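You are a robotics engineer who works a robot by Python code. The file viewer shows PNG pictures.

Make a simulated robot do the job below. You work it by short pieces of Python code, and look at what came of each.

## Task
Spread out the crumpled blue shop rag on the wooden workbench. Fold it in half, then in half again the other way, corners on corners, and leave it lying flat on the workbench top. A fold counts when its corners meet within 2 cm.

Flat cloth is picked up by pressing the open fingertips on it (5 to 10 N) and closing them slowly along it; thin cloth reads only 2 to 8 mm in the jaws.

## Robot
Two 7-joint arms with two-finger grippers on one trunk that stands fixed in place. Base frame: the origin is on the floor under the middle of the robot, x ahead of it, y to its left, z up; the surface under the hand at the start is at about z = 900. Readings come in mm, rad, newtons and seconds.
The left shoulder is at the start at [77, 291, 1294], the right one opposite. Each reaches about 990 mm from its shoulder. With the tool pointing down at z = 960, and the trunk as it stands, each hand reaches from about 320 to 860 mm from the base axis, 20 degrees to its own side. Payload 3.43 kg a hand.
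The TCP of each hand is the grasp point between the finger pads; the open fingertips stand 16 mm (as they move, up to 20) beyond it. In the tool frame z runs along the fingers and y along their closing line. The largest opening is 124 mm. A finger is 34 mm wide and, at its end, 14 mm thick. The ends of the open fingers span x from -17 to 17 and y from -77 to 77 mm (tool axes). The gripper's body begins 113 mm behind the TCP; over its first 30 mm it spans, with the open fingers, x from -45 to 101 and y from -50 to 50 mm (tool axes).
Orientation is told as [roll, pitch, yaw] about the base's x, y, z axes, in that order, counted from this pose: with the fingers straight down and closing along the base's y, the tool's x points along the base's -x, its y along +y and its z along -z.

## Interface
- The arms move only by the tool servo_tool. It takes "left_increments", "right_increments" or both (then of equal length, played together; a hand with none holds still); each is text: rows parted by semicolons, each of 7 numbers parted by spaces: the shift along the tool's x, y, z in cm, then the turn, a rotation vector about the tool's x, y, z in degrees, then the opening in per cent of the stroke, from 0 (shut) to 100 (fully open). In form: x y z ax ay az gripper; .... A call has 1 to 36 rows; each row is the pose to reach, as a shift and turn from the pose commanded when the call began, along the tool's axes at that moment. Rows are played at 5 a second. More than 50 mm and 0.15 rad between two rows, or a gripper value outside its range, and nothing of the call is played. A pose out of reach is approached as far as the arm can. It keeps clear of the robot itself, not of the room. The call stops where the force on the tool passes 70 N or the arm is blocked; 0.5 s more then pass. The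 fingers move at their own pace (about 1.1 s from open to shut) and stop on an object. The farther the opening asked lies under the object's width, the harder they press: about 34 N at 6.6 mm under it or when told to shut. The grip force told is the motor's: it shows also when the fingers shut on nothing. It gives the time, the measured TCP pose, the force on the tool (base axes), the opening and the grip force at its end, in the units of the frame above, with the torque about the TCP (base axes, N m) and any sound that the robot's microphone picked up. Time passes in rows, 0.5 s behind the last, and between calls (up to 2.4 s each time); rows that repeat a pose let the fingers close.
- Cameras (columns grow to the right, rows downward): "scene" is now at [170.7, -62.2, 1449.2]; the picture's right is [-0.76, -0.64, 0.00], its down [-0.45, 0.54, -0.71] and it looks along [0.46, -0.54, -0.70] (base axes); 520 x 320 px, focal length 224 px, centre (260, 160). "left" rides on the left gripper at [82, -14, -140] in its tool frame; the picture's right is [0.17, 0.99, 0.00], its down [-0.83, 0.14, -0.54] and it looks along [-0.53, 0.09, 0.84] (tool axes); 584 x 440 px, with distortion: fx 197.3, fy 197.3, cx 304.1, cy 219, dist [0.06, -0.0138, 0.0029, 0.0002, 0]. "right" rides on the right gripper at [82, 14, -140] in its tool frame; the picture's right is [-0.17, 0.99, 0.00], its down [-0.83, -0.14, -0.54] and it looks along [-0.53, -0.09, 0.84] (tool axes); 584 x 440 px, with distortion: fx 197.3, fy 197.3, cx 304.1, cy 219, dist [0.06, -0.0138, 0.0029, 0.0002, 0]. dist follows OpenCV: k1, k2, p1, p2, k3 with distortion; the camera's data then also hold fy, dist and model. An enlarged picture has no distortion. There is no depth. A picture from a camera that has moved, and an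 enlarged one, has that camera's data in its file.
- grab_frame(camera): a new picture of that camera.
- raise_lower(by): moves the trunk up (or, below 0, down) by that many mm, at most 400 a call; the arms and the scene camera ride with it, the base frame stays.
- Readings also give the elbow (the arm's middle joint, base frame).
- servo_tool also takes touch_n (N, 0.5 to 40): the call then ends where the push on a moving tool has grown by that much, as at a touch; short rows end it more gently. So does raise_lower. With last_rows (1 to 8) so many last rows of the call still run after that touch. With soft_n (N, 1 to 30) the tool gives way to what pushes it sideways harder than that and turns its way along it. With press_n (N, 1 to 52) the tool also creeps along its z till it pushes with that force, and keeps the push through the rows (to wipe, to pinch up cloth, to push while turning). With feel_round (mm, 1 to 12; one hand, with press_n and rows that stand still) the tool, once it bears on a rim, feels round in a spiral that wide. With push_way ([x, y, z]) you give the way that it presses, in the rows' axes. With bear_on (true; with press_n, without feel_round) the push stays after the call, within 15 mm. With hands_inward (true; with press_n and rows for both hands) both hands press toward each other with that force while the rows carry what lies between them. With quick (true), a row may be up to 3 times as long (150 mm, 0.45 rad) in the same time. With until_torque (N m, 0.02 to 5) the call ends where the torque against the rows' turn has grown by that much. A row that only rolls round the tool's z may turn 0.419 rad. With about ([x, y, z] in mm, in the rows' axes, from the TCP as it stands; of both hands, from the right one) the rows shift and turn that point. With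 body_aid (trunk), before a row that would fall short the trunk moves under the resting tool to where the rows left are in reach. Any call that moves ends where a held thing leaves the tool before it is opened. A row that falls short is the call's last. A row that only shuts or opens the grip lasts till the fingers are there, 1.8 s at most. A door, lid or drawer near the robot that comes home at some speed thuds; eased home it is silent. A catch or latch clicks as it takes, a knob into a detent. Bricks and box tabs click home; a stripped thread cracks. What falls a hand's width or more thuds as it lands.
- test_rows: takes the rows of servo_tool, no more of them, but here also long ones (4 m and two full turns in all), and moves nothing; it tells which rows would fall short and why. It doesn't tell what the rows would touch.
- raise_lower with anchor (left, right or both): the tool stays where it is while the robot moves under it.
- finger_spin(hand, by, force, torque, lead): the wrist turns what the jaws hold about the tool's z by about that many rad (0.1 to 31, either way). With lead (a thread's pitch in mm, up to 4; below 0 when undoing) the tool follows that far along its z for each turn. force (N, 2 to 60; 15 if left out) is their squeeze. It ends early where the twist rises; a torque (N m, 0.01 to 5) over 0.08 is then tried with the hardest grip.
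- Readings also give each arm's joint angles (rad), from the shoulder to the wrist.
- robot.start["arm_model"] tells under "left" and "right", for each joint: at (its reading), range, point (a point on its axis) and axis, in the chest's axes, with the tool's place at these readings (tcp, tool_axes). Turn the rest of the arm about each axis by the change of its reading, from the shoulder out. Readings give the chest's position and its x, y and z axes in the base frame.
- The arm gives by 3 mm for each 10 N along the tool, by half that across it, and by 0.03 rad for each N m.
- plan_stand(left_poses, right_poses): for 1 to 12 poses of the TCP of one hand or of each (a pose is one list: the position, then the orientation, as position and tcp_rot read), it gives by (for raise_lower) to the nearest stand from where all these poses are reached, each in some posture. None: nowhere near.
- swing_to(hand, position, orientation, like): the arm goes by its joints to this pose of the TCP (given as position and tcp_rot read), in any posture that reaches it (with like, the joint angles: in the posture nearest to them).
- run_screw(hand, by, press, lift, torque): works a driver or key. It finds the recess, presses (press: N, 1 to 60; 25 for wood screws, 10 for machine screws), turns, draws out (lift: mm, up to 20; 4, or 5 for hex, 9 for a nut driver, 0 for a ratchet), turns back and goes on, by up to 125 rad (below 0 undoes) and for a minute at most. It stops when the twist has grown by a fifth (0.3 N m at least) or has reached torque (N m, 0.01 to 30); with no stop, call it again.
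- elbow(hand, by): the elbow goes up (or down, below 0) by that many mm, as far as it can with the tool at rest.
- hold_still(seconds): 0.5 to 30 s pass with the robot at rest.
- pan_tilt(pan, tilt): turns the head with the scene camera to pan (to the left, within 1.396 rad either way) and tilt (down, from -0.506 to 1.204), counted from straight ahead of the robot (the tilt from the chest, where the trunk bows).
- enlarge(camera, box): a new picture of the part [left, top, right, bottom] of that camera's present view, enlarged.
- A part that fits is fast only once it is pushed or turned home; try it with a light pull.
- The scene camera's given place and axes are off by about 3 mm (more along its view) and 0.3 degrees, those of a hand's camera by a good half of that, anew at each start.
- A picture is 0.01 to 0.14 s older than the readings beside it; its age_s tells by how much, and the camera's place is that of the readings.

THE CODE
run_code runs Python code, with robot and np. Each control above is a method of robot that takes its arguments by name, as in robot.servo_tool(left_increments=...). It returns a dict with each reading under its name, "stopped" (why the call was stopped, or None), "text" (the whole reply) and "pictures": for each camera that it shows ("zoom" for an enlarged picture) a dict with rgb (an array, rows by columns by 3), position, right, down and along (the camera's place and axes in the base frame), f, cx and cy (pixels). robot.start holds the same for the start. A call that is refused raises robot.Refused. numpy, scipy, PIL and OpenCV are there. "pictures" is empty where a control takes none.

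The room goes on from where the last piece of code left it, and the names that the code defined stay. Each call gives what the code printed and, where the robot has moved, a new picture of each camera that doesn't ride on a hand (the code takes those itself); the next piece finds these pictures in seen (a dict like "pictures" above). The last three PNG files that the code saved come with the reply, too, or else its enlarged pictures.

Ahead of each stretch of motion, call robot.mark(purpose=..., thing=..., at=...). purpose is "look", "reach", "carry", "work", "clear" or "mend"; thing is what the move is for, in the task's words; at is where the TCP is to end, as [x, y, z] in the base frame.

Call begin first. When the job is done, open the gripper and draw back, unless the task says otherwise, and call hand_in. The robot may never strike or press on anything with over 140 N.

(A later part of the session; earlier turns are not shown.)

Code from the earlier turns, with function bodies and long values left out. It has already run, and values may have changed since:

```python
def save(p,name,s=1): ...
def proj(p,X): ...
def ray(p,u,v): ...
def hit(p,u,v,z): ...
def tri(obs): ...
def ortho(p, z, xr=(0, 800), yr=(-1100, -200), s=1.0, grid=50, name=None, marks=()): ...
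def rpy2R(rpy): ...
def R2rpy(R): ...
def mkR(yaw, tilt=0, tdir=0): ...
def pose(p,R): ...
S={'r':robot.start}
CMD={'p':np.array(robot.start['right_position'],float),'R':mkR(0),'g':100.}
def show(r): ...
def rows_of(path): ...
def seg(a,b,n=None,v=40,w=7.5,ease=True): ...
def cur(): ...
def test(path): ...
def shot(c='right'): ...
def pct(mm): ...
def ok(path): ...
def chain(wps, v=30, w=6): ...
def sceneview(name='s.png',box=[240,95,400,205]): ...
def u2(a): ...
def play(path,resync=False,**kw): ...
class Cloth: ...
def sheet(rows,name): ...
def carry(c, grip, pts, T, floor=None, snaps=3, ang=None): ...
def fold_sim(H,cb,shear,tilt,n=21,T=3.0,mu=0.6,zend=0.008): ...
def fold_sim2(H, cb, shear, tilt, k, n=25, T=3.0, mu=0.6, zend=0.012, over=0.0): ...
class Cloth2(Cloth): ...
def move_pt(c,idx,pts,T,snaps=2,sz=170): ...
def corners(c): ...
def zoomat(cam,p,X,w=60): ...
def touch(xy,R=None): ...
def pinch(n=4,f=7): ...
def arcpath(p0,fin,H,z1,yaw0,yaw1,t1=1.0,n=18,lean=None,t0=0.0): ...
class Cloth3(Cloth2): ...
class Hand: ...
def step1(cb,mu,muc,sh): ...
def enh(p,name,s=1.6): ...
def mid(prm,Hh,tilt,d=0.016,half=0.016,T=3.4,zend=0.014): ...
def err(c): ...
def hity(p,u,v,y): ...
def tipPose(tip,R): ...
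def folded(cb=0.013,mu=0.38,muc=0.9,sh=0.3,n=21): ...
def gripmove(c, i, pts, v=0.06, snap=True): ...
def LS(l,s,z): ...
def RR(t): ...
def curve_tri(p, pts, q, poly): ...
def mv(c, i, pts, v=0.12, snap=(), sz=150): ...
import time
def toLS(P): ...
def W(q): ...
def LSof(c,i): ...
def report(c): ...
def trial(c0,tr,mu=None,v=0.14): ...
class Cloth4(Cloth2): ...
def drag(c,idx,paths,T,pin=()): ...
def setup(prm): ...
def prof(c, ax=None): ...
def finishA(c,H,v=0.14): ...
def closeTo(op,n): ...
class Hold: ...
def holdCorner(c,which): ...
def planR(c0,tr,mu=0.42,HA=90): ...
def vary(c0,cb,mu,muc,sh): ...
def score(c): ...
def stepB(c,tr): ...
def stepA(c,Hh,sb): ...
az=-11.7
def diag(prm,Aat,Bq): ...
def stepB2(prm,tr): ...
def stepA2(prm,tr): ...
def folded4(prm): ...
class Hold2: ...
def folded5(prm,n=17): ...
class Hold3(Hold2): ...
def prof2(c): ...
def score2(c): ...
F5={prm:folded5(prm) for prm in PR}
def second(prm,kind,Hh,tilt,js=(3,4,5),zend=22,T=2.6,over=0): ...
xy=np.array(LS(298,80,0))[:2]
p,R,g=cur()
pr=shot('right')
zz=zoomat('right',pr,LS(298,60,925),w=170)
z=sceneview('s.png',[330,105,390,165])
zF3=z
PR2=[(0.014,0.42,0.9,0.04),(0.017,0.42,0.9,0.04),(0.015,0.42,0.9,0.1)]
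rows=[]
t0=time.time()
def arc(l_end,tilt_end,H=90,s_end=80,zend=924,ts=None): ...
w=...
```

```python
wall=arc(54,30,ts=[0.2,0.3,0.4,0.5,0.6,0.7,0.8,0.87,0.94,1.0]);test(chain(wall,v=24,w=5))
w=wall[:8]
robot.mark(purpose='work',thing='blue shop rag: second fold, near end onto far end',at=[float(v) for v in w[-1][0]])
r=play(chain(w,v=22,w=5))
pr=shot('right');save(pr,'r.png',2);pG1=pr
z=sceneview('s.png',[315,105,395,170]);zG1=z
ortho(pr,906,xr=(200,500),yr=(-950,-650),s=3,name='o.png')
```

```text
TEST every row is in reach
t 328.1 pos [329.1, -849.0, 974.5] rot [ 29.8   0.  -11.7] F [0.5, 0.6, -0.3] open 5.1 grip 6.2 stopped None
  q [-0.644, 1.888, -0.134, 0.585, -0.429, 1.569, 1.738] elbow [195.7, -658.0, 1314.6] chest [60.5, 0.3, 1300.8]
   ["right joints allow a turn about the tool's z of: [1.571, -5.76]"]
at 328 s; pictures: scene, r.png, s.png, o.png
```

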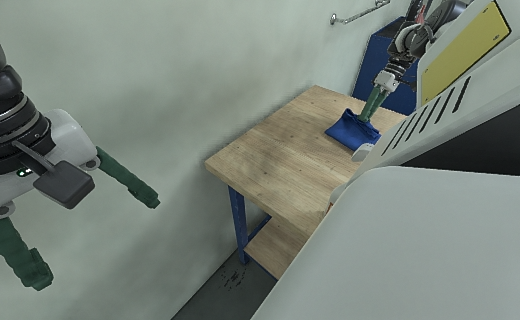

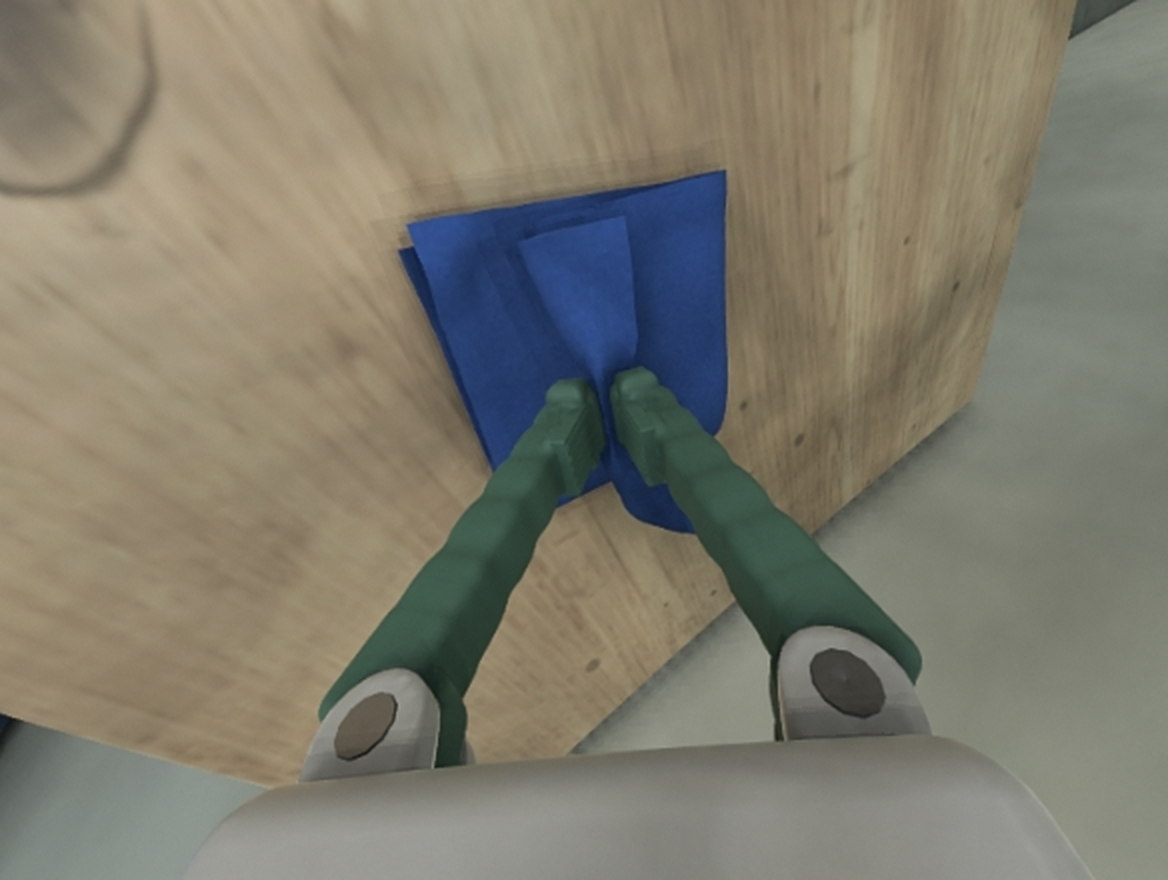

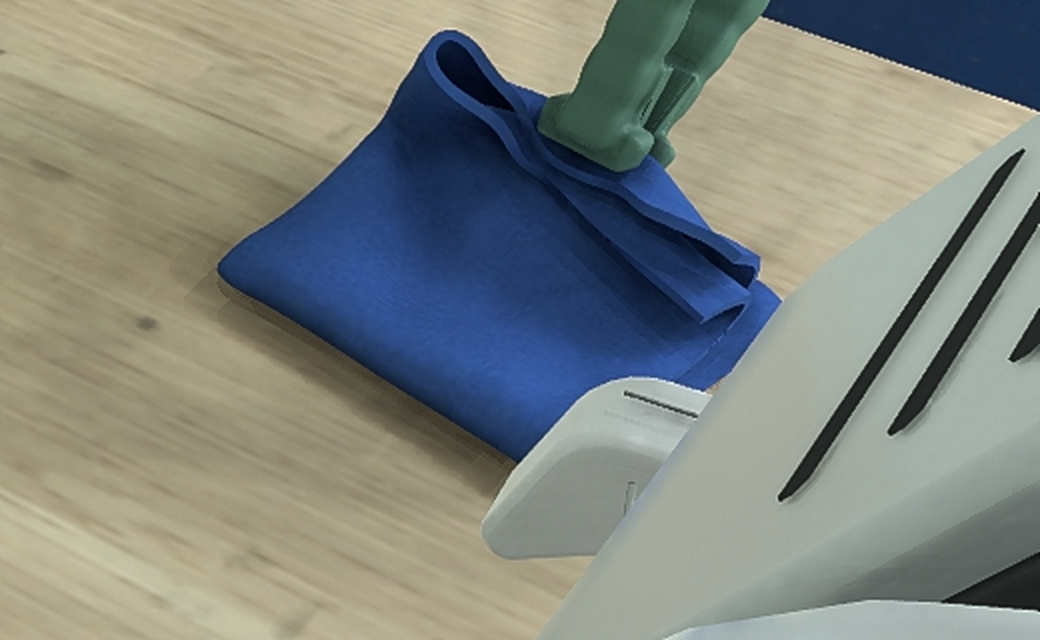

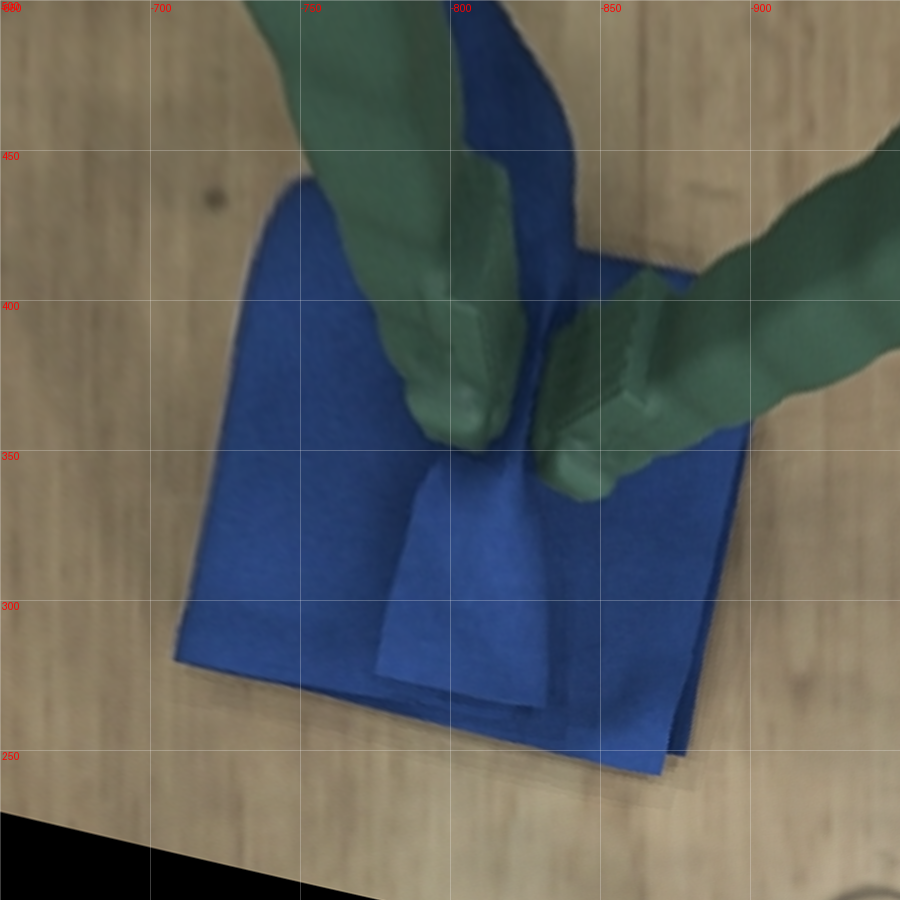

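```python
z=sceneview('s.png',[340,105,385,143]);enh(z,'e.png',2.2)
zz=robot.enlarge(camera='right',box=[190,70,380,214])['pictures']['zoom'];enh(zz,'z.png',2);zzG=zz
for nm,uv,h in [('C',(399,251),905),('B',(409,225),909),('fold',(725,171),912)]: print(nm,toLS(hit(pG1,uv[0]/2,uv[1]/2,h)))
print(S['r']['text'])
```

```text
C [9.7 5.6]
B [16.6 -2.4]
fold [176.8   2.3]
time_s: 328.1
left_position: [432.2, -32.7, 1173.0]
left_tcp_rot: [0.0, 0.0, 0.0]
left_force: [-0.9, 0.6, -0.7]
left_torque: [0.03, 0.01, 0.01]
left_opening: 123.9
left_finger_force: 0.0
left_joint angles: [2.672, -0.016, -1.644, 1.74, -1.37, 0.592, -2.92]
left_elbow: [394.9, 253.1, 1513.3]
right_position: [329.1, -849.0, 974.5]
right_tcp_rot: [0.52, 0.0, -0.205]
right_force: [0.5, 0.6, -0.3]
right_torque: [-0.03, 0.0, -0.02]
right_opening: 5.1
right_finger_force: 6.2
right_joint angles: [-0.644, 1.888, -0.134, 0.585, -0.429, 1.569, 1.738]
right_elbow: [195.7, -658.0, 1314.6]
right joints allow a turn about the tool's z of: [1.571, -5.76]
trunk travel left (down, up): [-451.0, 139.0]
chest position: [60.5, 0.3, 1300.8]
chest axes: [[0.885, 0.0001, -0.4656], [0.0001, 1.0, 0.0002], [0.4656, -0.0002, 0.885]]
head pan, tilt: [-0.869, 0.782]
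at 328 s; pictures: s.png, e.png, z.png
```

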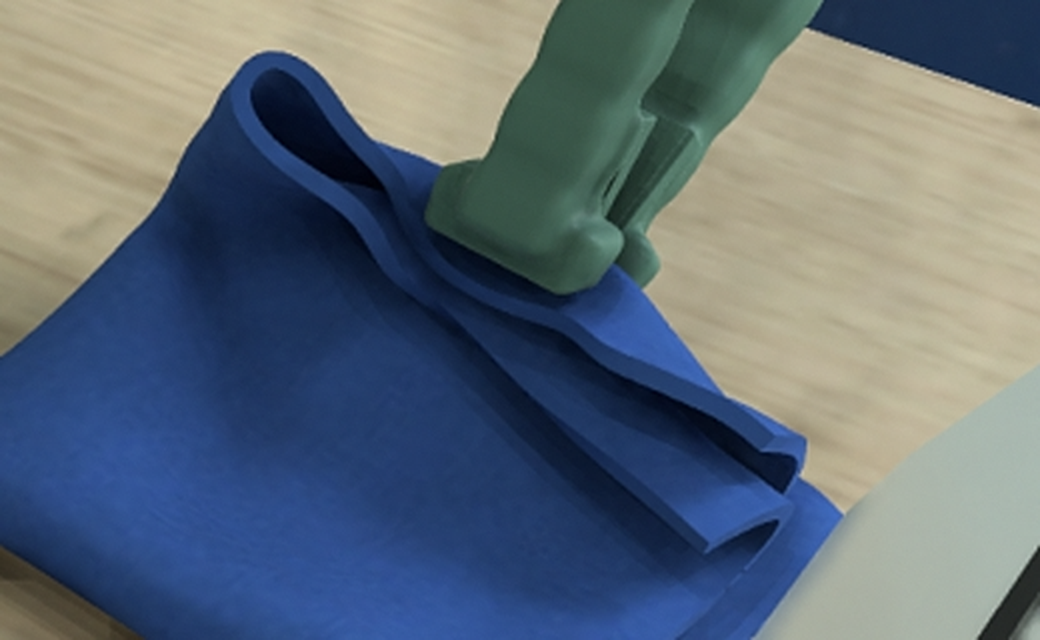

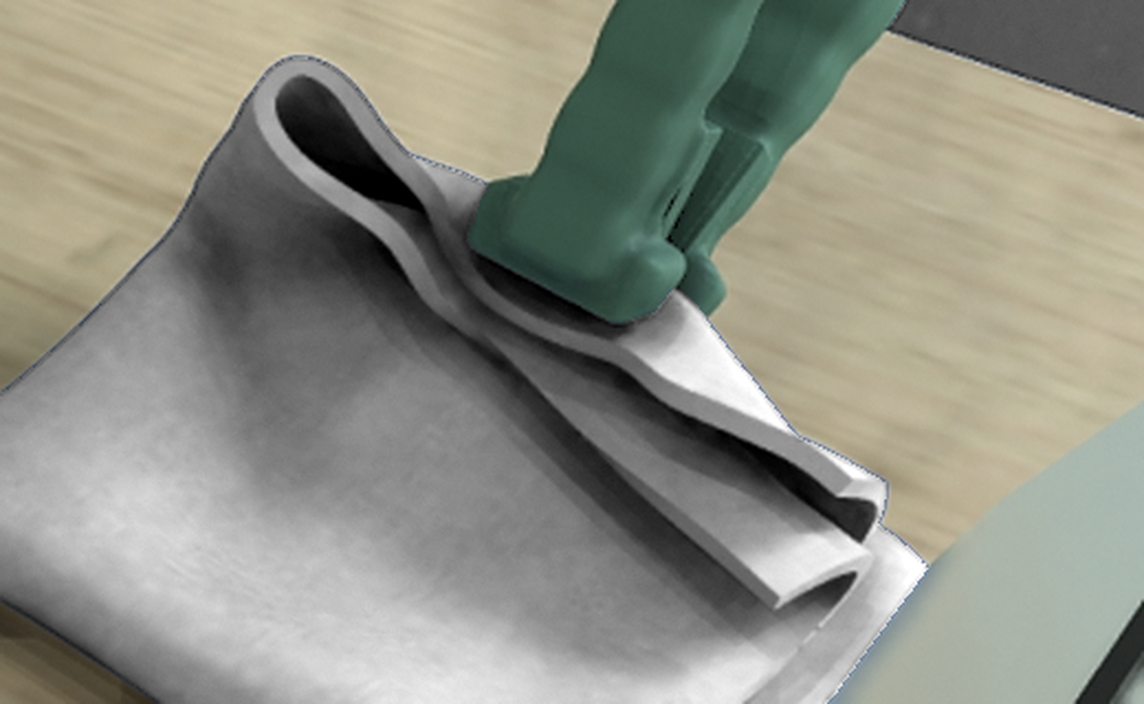

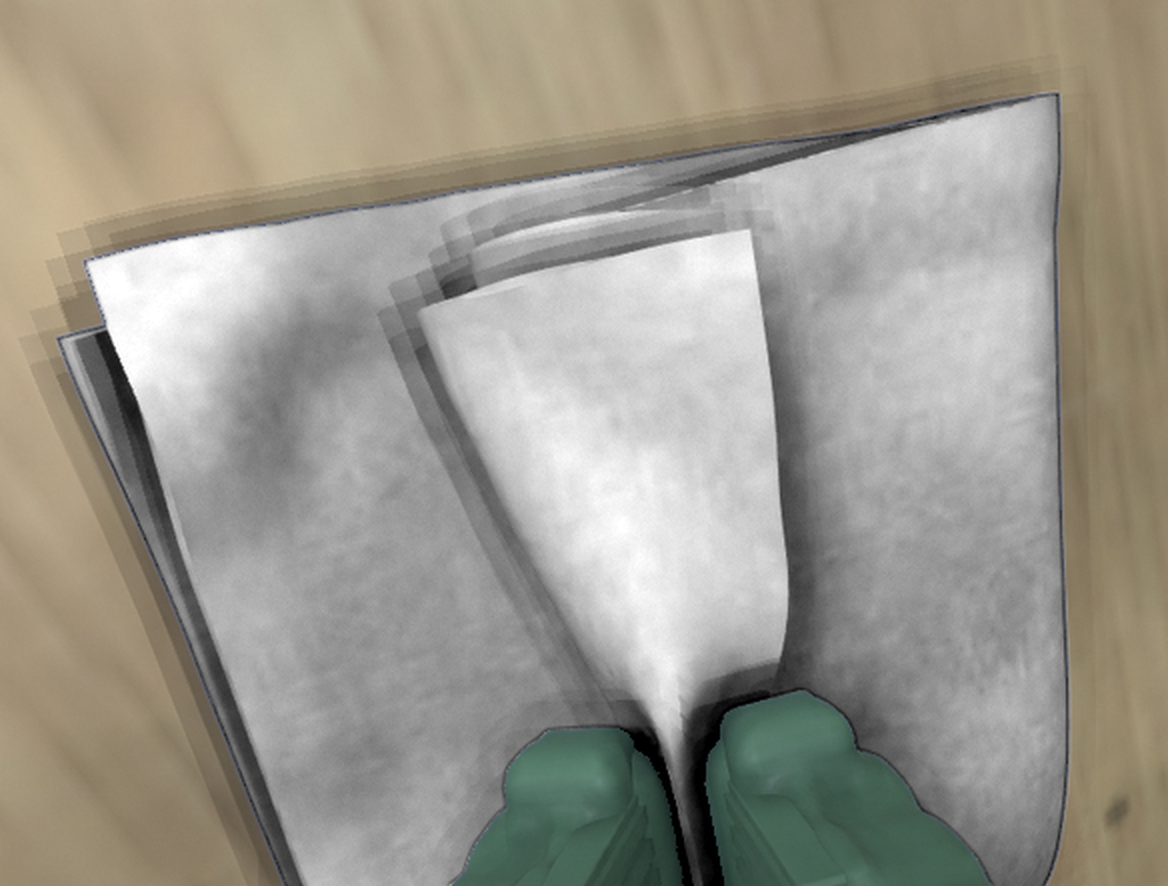

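```python
X,res=tri([(z,768/2,440/2),(zzG,750/2,230/2)]);print('A',X.round(1),res,toLS(X))
X,res=tri([(z,708/2,546/2),(zzG,745/2,214/2)]);print('D',X.round(1),res,toLS(X))
print('tip',toLS(np.array(S['r']['right_position'])+20*CMD['R'][:,2]))
for le,tl in [(46,29),(46,28),(46,27)]:
    Rt=mkR(az,tl,az+90);w1=tipPose(LS(54,80,938),mkR(az,30,az+90));w2=tipPose(LS(le,80,923),Rt)
    w3=(w2[0]+[0,0,32],mkR(az,tl-5,az+90),pct(80))
    path=chain([w1,w2],v=14,w=3);path+=seg(w2,w3,n=4,ease=False);print(le,tl,end=' ');test(path)
```

```text
A [ 263.7 -808.7  964.7] [array([-1. , -0.8]), array([-0.9, -2.3])] [80.6  6.3]
D [ 265.1 -796.7  943.7] [array([-2.9, -1.9]), array([-2.1, -5.5])] [92.6  5.2]
tip [64.3 78.5]
46 29 TEST every row is in reach
46 28 TEST every row is in reach
46 27 TEST every row is in reach
at 328 s; pictures: scene
```

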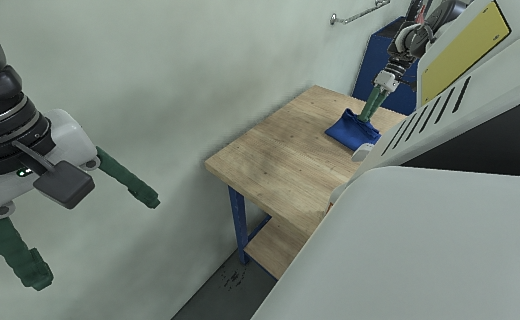

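```python
Rt=mkR(az,29,az+90);w1=tipPose(LS(54,79,938),mkR(az,30,az+90));w2=tipPose(LS(46,78,923),Rt)
robot.mark(purpose='work',thing='blue shop rag: second fold, lay the end down',at=[float(v) for v in w2[0]])
r=play(chain([w1,w2],v=12,w=3))
pr=shot('right');pG2=pr
z=sceneview('s.png',[325,110,395,165]);zG2=z
zz=robot.enlarge(camera='right',box=[200,70,400,221])['pictures']['zoom'];enh(zz,'z.png',2);zzG=zz
ortho(pr,906,xr=(200,500),yr=(-950,-650),s=3,name='o.png')
```

```text
t 329.6 pos [323.4, -865.4, 939.4] rot [ 29.    0.  -11.6] F [0.4, 0.5, 0.0] open 5.1 grip 6.6 stopped None
  q [-1.134, 1.852, 0.288, 0.367, -0.12, 1.639, 1.984] elbow [191.2, -657.1, 1257.4] chest [60.3, 0.7, 1300.8]
   ["right joints allow a turn about the tool's z of: [1.222, -5.236]"]
at 330 s; pictures: scene, s.png, z.png, o.png
```

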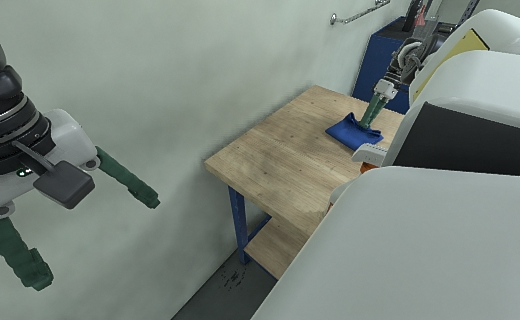

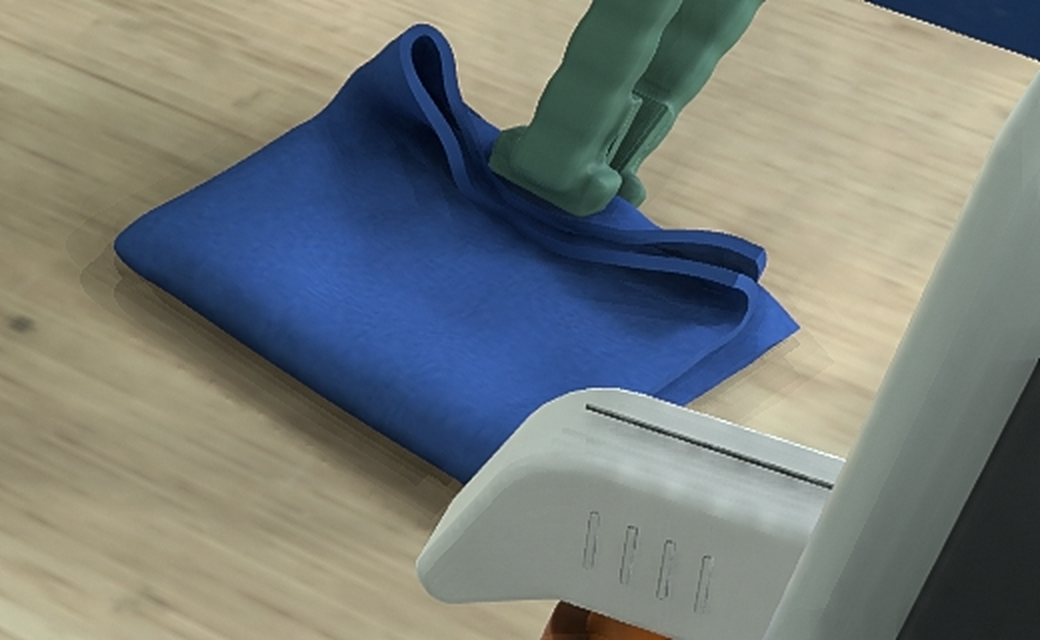

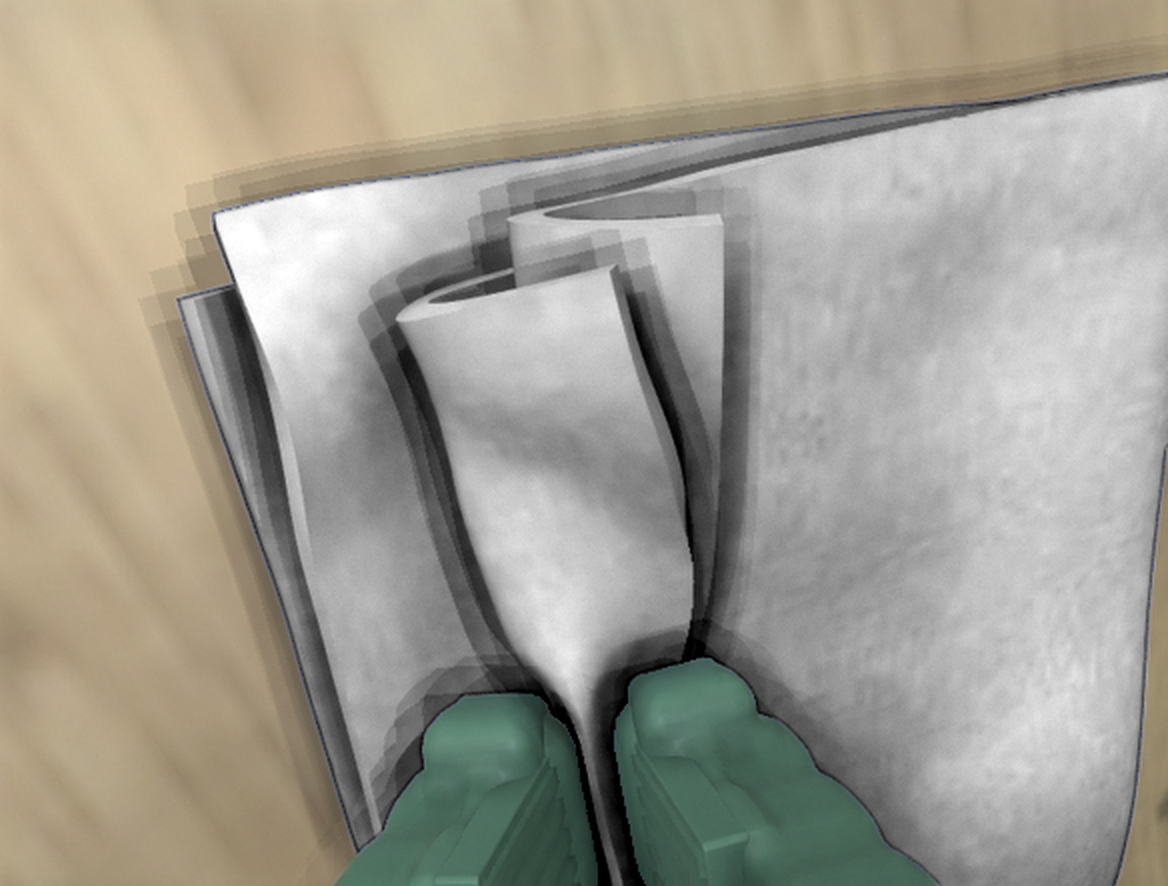

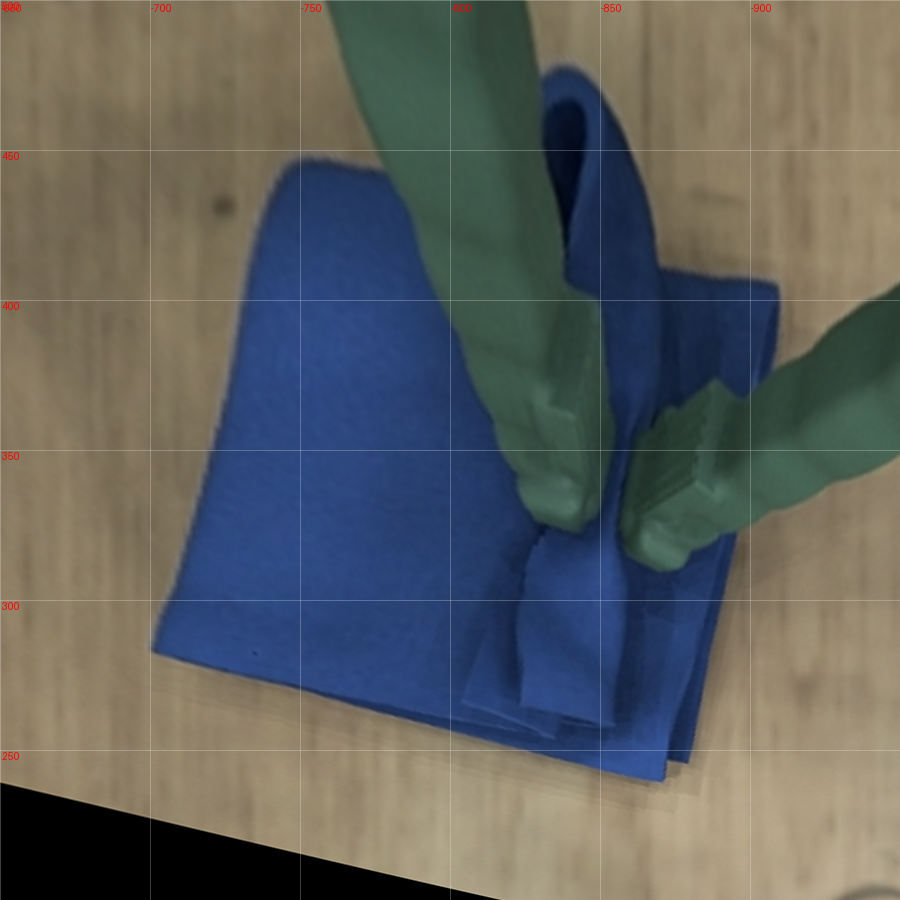

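```python
zs=sceneview('s.png',[358,122,388,145]);enh(zs,'e.png',2)
zh=robot.enlarge(camera='right',box=[225,85,335,168])['pictures']['zoom'];enh(zh,'z.png',2)
```

```text
at 330 s; pictures: s.png, e.png, z.png
```

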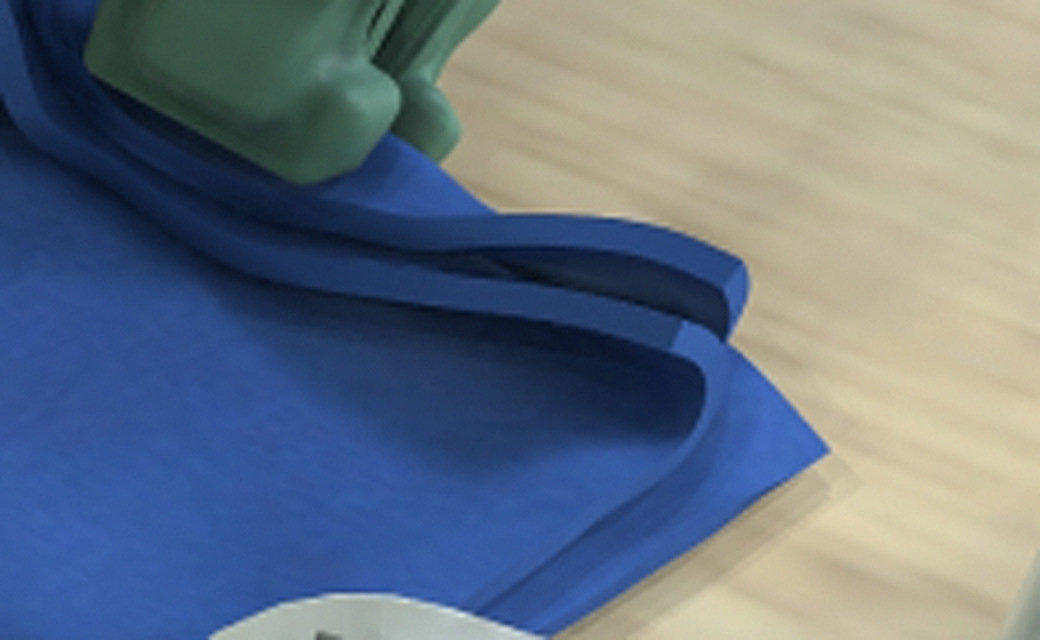

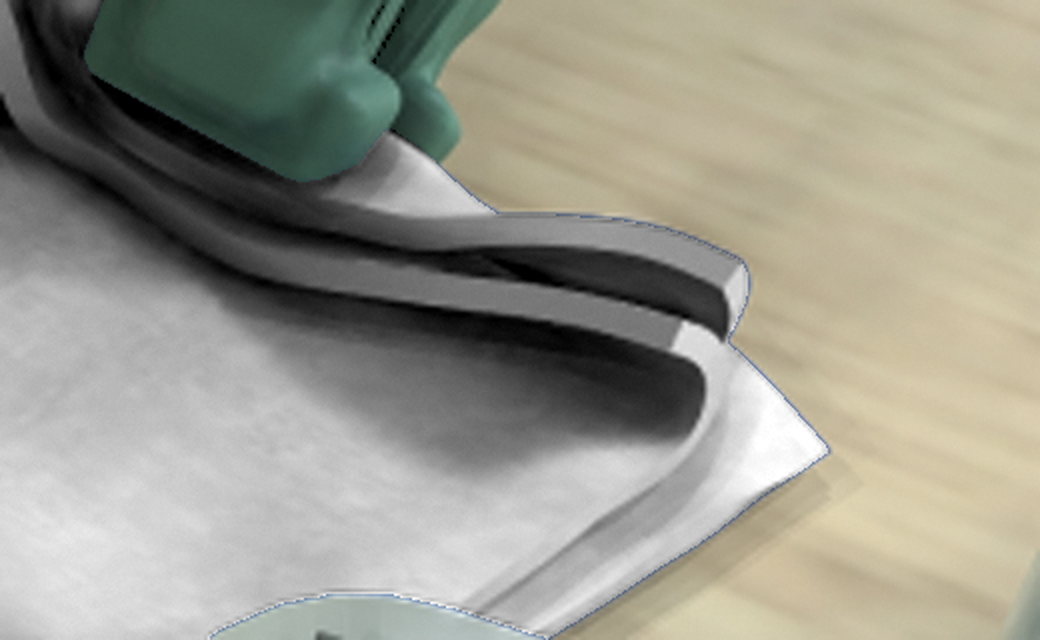

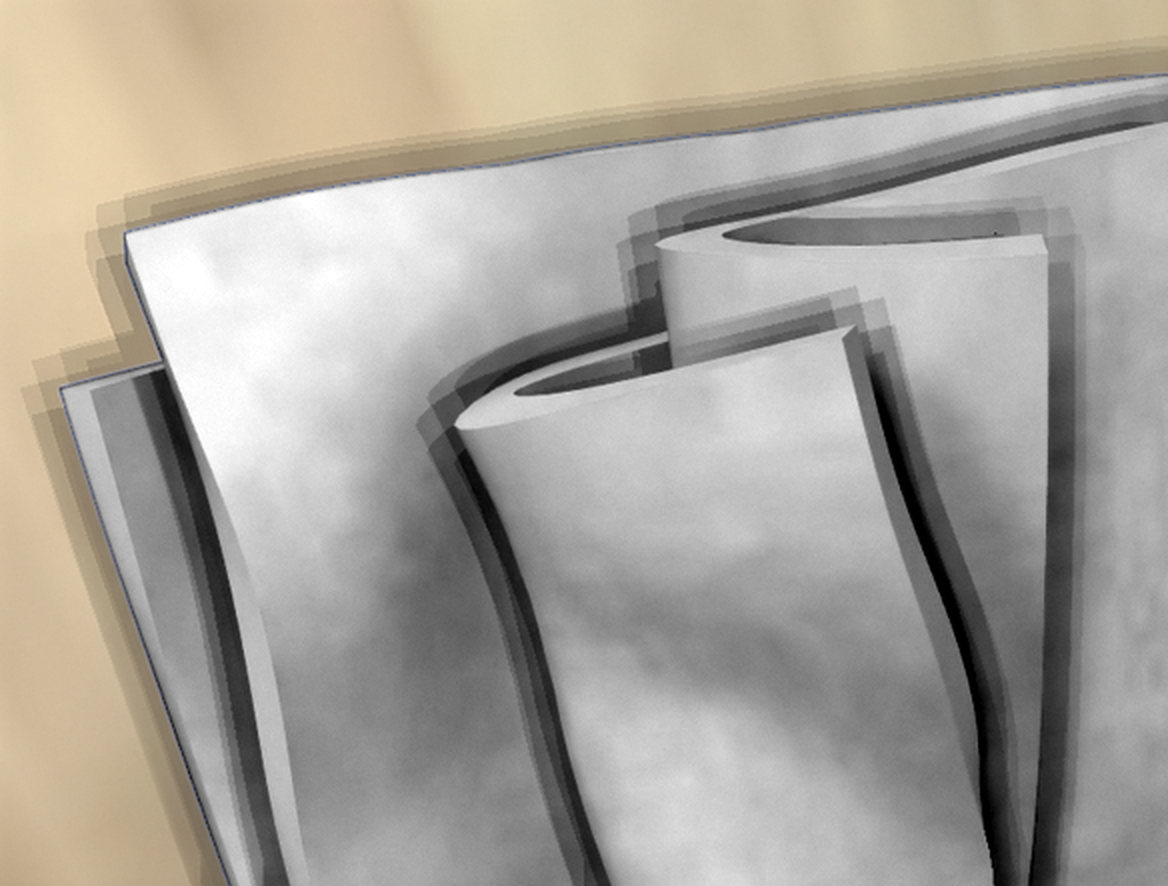

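```python
for nm,a,b_ in [('A',(732,272),(850,332)),('D',(678,335),(1044,243)),('B',(829,451),(127,236)),('Dfront',(710,400),(690,240))]:
    X,res=tri([(zs,a[0]/2,a[1]/2),(zh,b_[0]/2,b_[1]/2)]);print(nm,toLS(X),X[2].round(1),res)
print('C',toLS(hit(zh,63/2,388/2,902)),'Afront',toLS(hit(zh,480/2,412/2,930)))
print(curve_tri(zs,[(480,615),(590,528),(660,480),(700,435),(712,385),(700,345)],zh,[(1168,135),(900,185),(760,215),(690,235),(700,247),(850,252),(1044,243)]))
```

```text
A [45.9  6.3] 945.2 [array([-1.9, -1.2]), array([-1.9, -4.8])]
D [61.1  4.2] 943.6 [array([-2.1, -1.4]), array([-1.8, -5.3])]
B [14.7 -5.2] 906.8 [array([-2. , -0.9]), array([-2.4, -4.4])]
Dfront [45.6  1.4] 926.5 [array([-0.1, -0.1]), array([-0.1, -0.3])]
C [8.6 3.3] Afront [27.7  7.9]
[[ 2.61e+02 -8.00e+02  9.11e+02  9.00e-01]
 [ 2.56e+02 -8.22e+02  9.15e+02  2.00e-01]
 [ 2.53e+02 -8.37e+02  9.16e+02  5.30e+00]
 [ 2.51e+02 -8.40e+02  9.22e+02  1.19e+01]
 [ 2.52e+02 -8.38e+02  9.32e+02  3.00e-01]
 [ 2.55e+02 -8.36e+02  9.38e+02  2.00e-01]]
at 330 s; pictures: none, as the robot has not moved
```

```python
Rt=mkR(az,29,az+90)
w1=tipPose(LS(60,74,950),mkR(az,30,az+90));w1b=tipPose(LS(57,71,943),mkR(az,30,az+90));w2=tipPose(LS(49,71,923),Rt)
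robot.mark(purpose='work',thing='blue shop rag: line up the second fold',at=[float(v) for v in w2[0]])
r=play(chain([w1,w1b,w2],v=10,w=3))
pr=shot('right');pG2=pr
zs=sceneview('s.png',[358,122,388,145]);enh(zs,'e.png',2)
zh=robot.enlarge(camera='right',box=[225,85,335,168])['pictures']['zoom'];enh(zh,'z.png',2)
ortho(pr,906,xr=(200,500),yr=(-950,-650),s=3,name='o.png')
```

```text
t 331.7 pos [316.2, -861.0, 940.3] rot [ 29.    0.2 -11.7] F [0.2, -0.4, 1.2] open 5.1 grip 6.2 stopped None
  q [-0.965, 1.847, 0.129, 0.471, -0.234, 1.58, 1.88] elbow [189.1, -656.2, 1275.3] chest [59.5, 0.1, 1302.3]
   ["right joints allow a turn about the tool's z of: [1.396, -5.411]"]
at 332 s; pictures: scene, e.png, z.png, o.png
```

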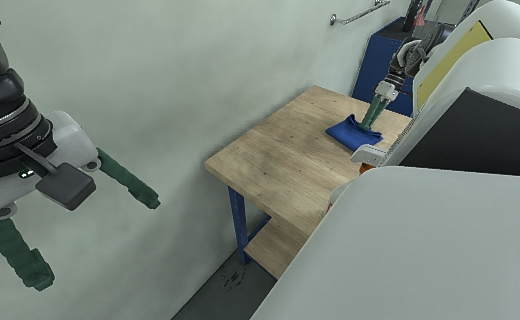

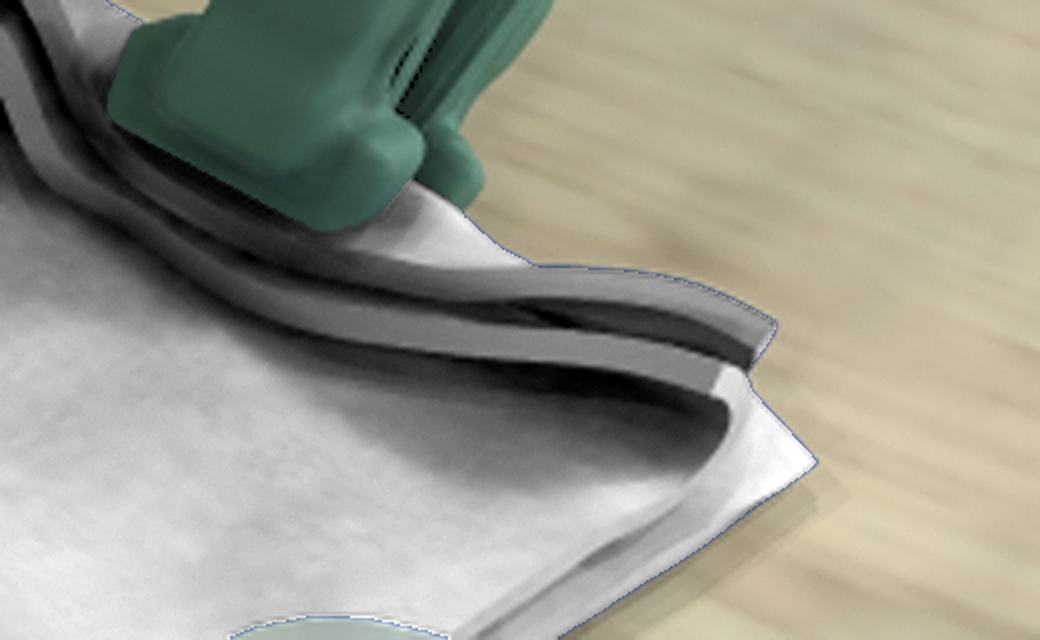

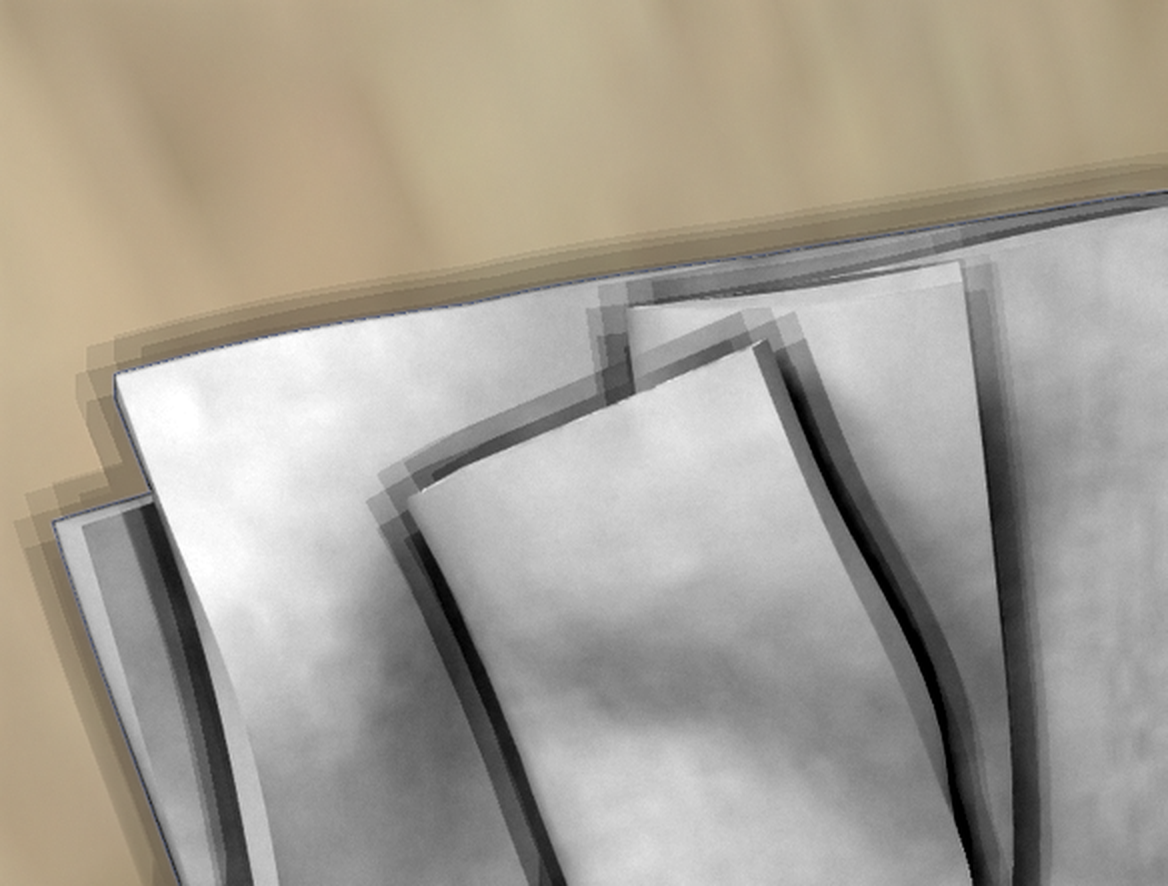

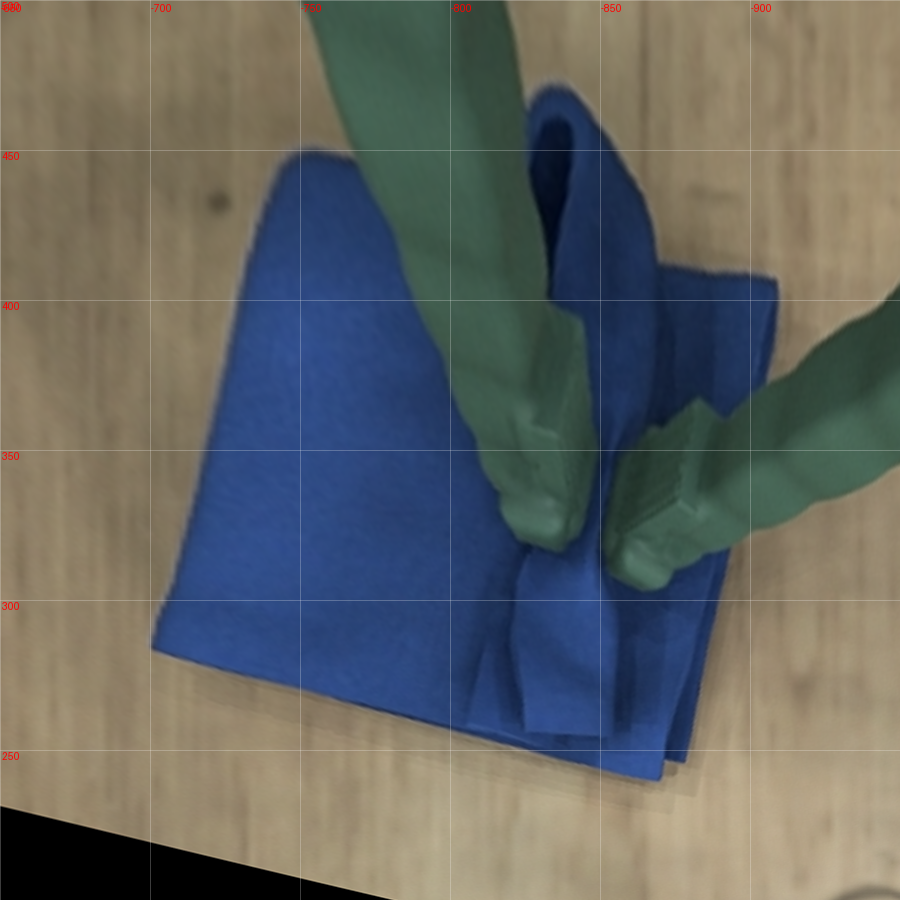

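```python
p,R,g=cur()
robot.mark(purpose='clear',thing='blue shop rag: let go of the folded end',at=[float(p[0]),float(p[1]),float(p[2]+36)])
a=(p+[0,0,2],R,pct(16));b_=(p+[0,0,36],mkR(az,23,az+90),pct(84))
path=[a]+seg(a,b_,n=4,ease=False)+[b_]
r=play(path)
pr=shot('right');save(pr,'r.png',2);pH1=pr
z=sceneview('s.png',[325,110,395,165]);zH1=z
ortho(pr,906,xr=(200,500),yr=(-950,-650),s=3,name='o.png')
```

```text
t 333.3 pos [317.5, -861.5, 976.9] rot [ 23.1   0.1 -11.6] F [-0.5, -0.6, -0.3] open 83.7 grip 0.0 stopped None
  q [-0.466, 1.911, -0.264, 0.689, -0.623, 1.398, 1.578] elbow [193.1, -654.9, 1338.6] chest [59.4, -0.2, 1302.3]
   ["right joints allow a turn about the tool's z of: [1.92, -5.934]"]
at 333 s; pictures: scene, r.png, s.png, o.png
```

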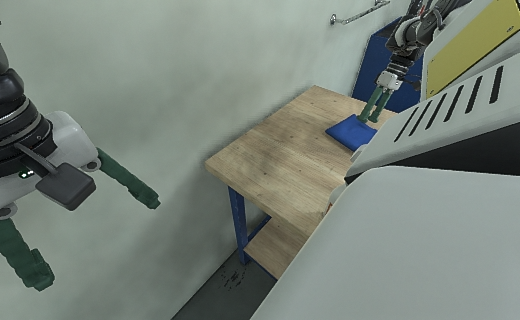

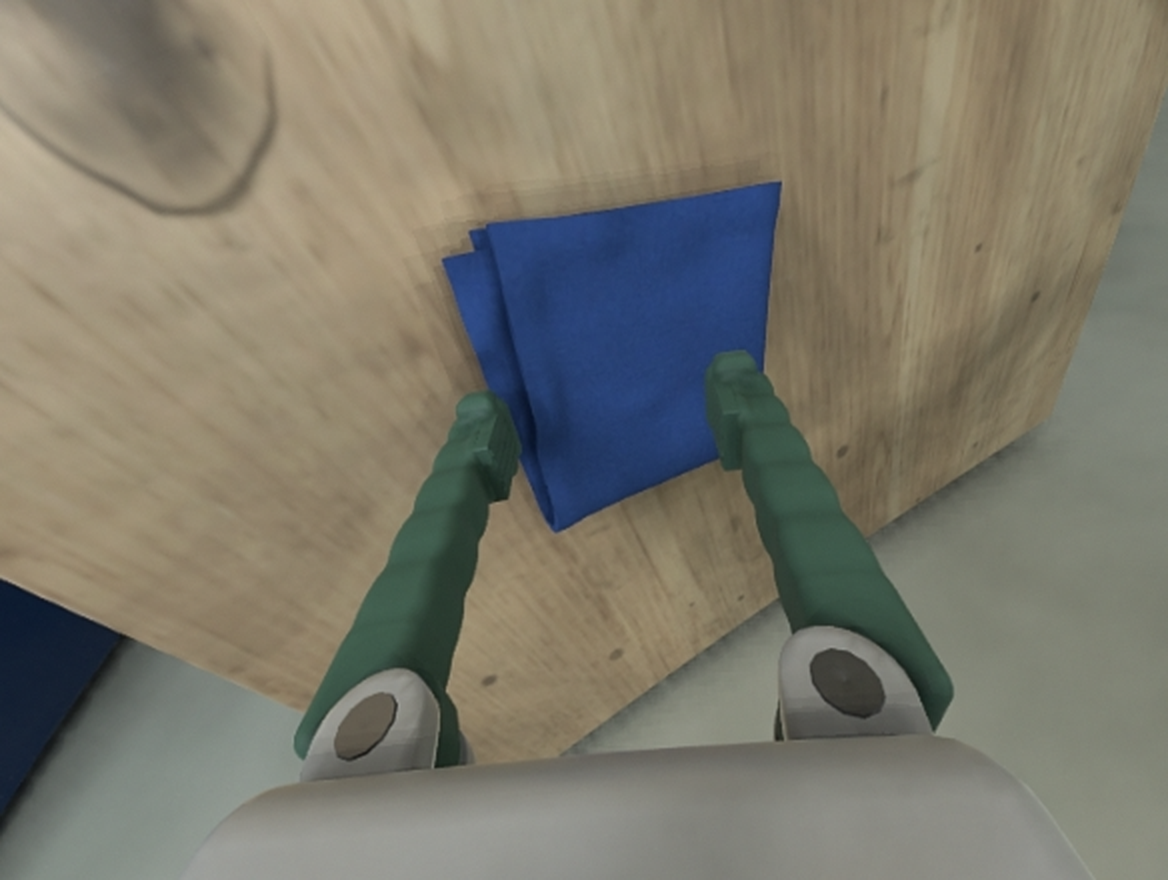

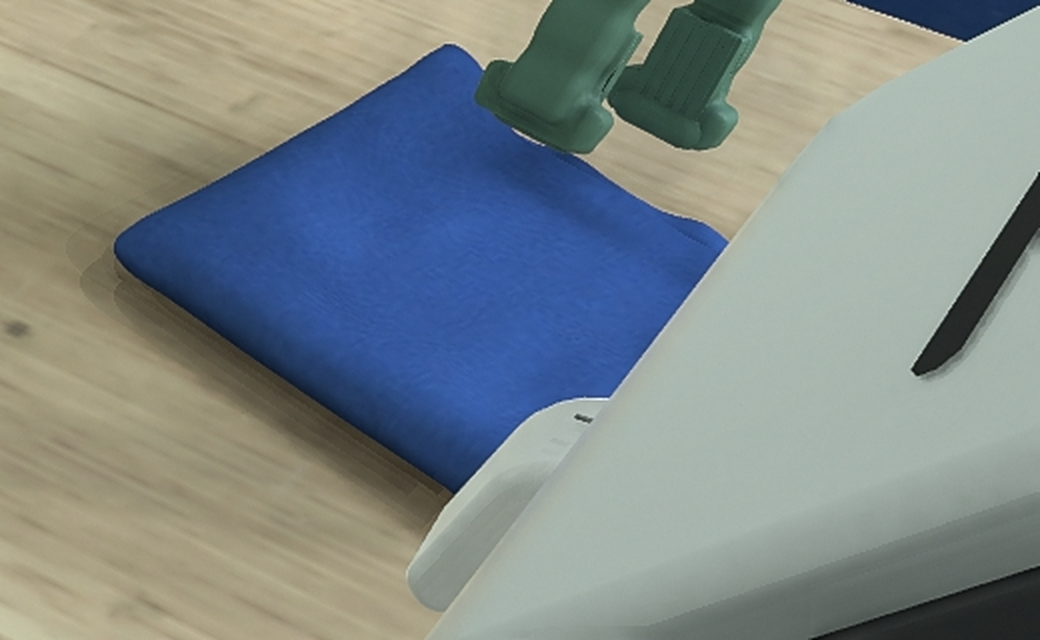

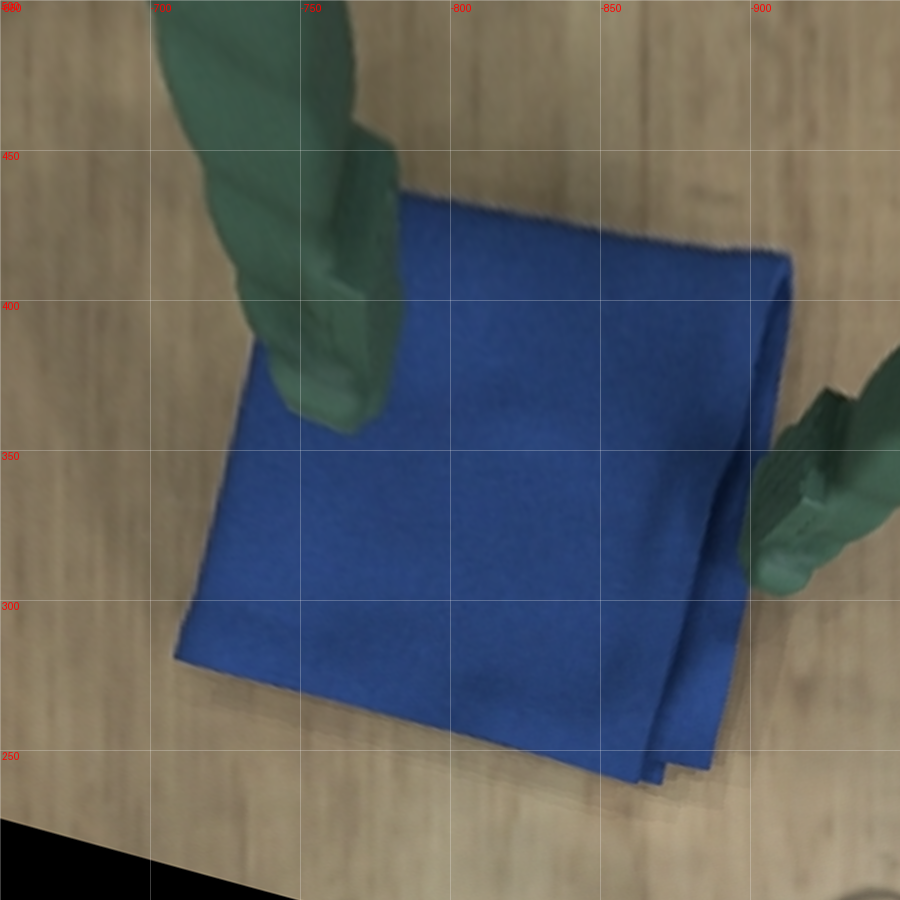

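```python
zh=robot.enlarge(camera='right',box=[205,95,285,155])['pictures']['zoom'];enh(zh,'z.png',2);zhH1=zh
zh2=robot.enlarge(camera='right',box=[200,80,410,280])['pictures']['zoom'];enh(zh2,'z2.png',2)
print(zh['position'],toLS(zh['position']))
```

```text
[ 227.3 -886.8 1109. ] [ -3.3 -13.5]
at 333 s; pictures: z.png, z2.png
```

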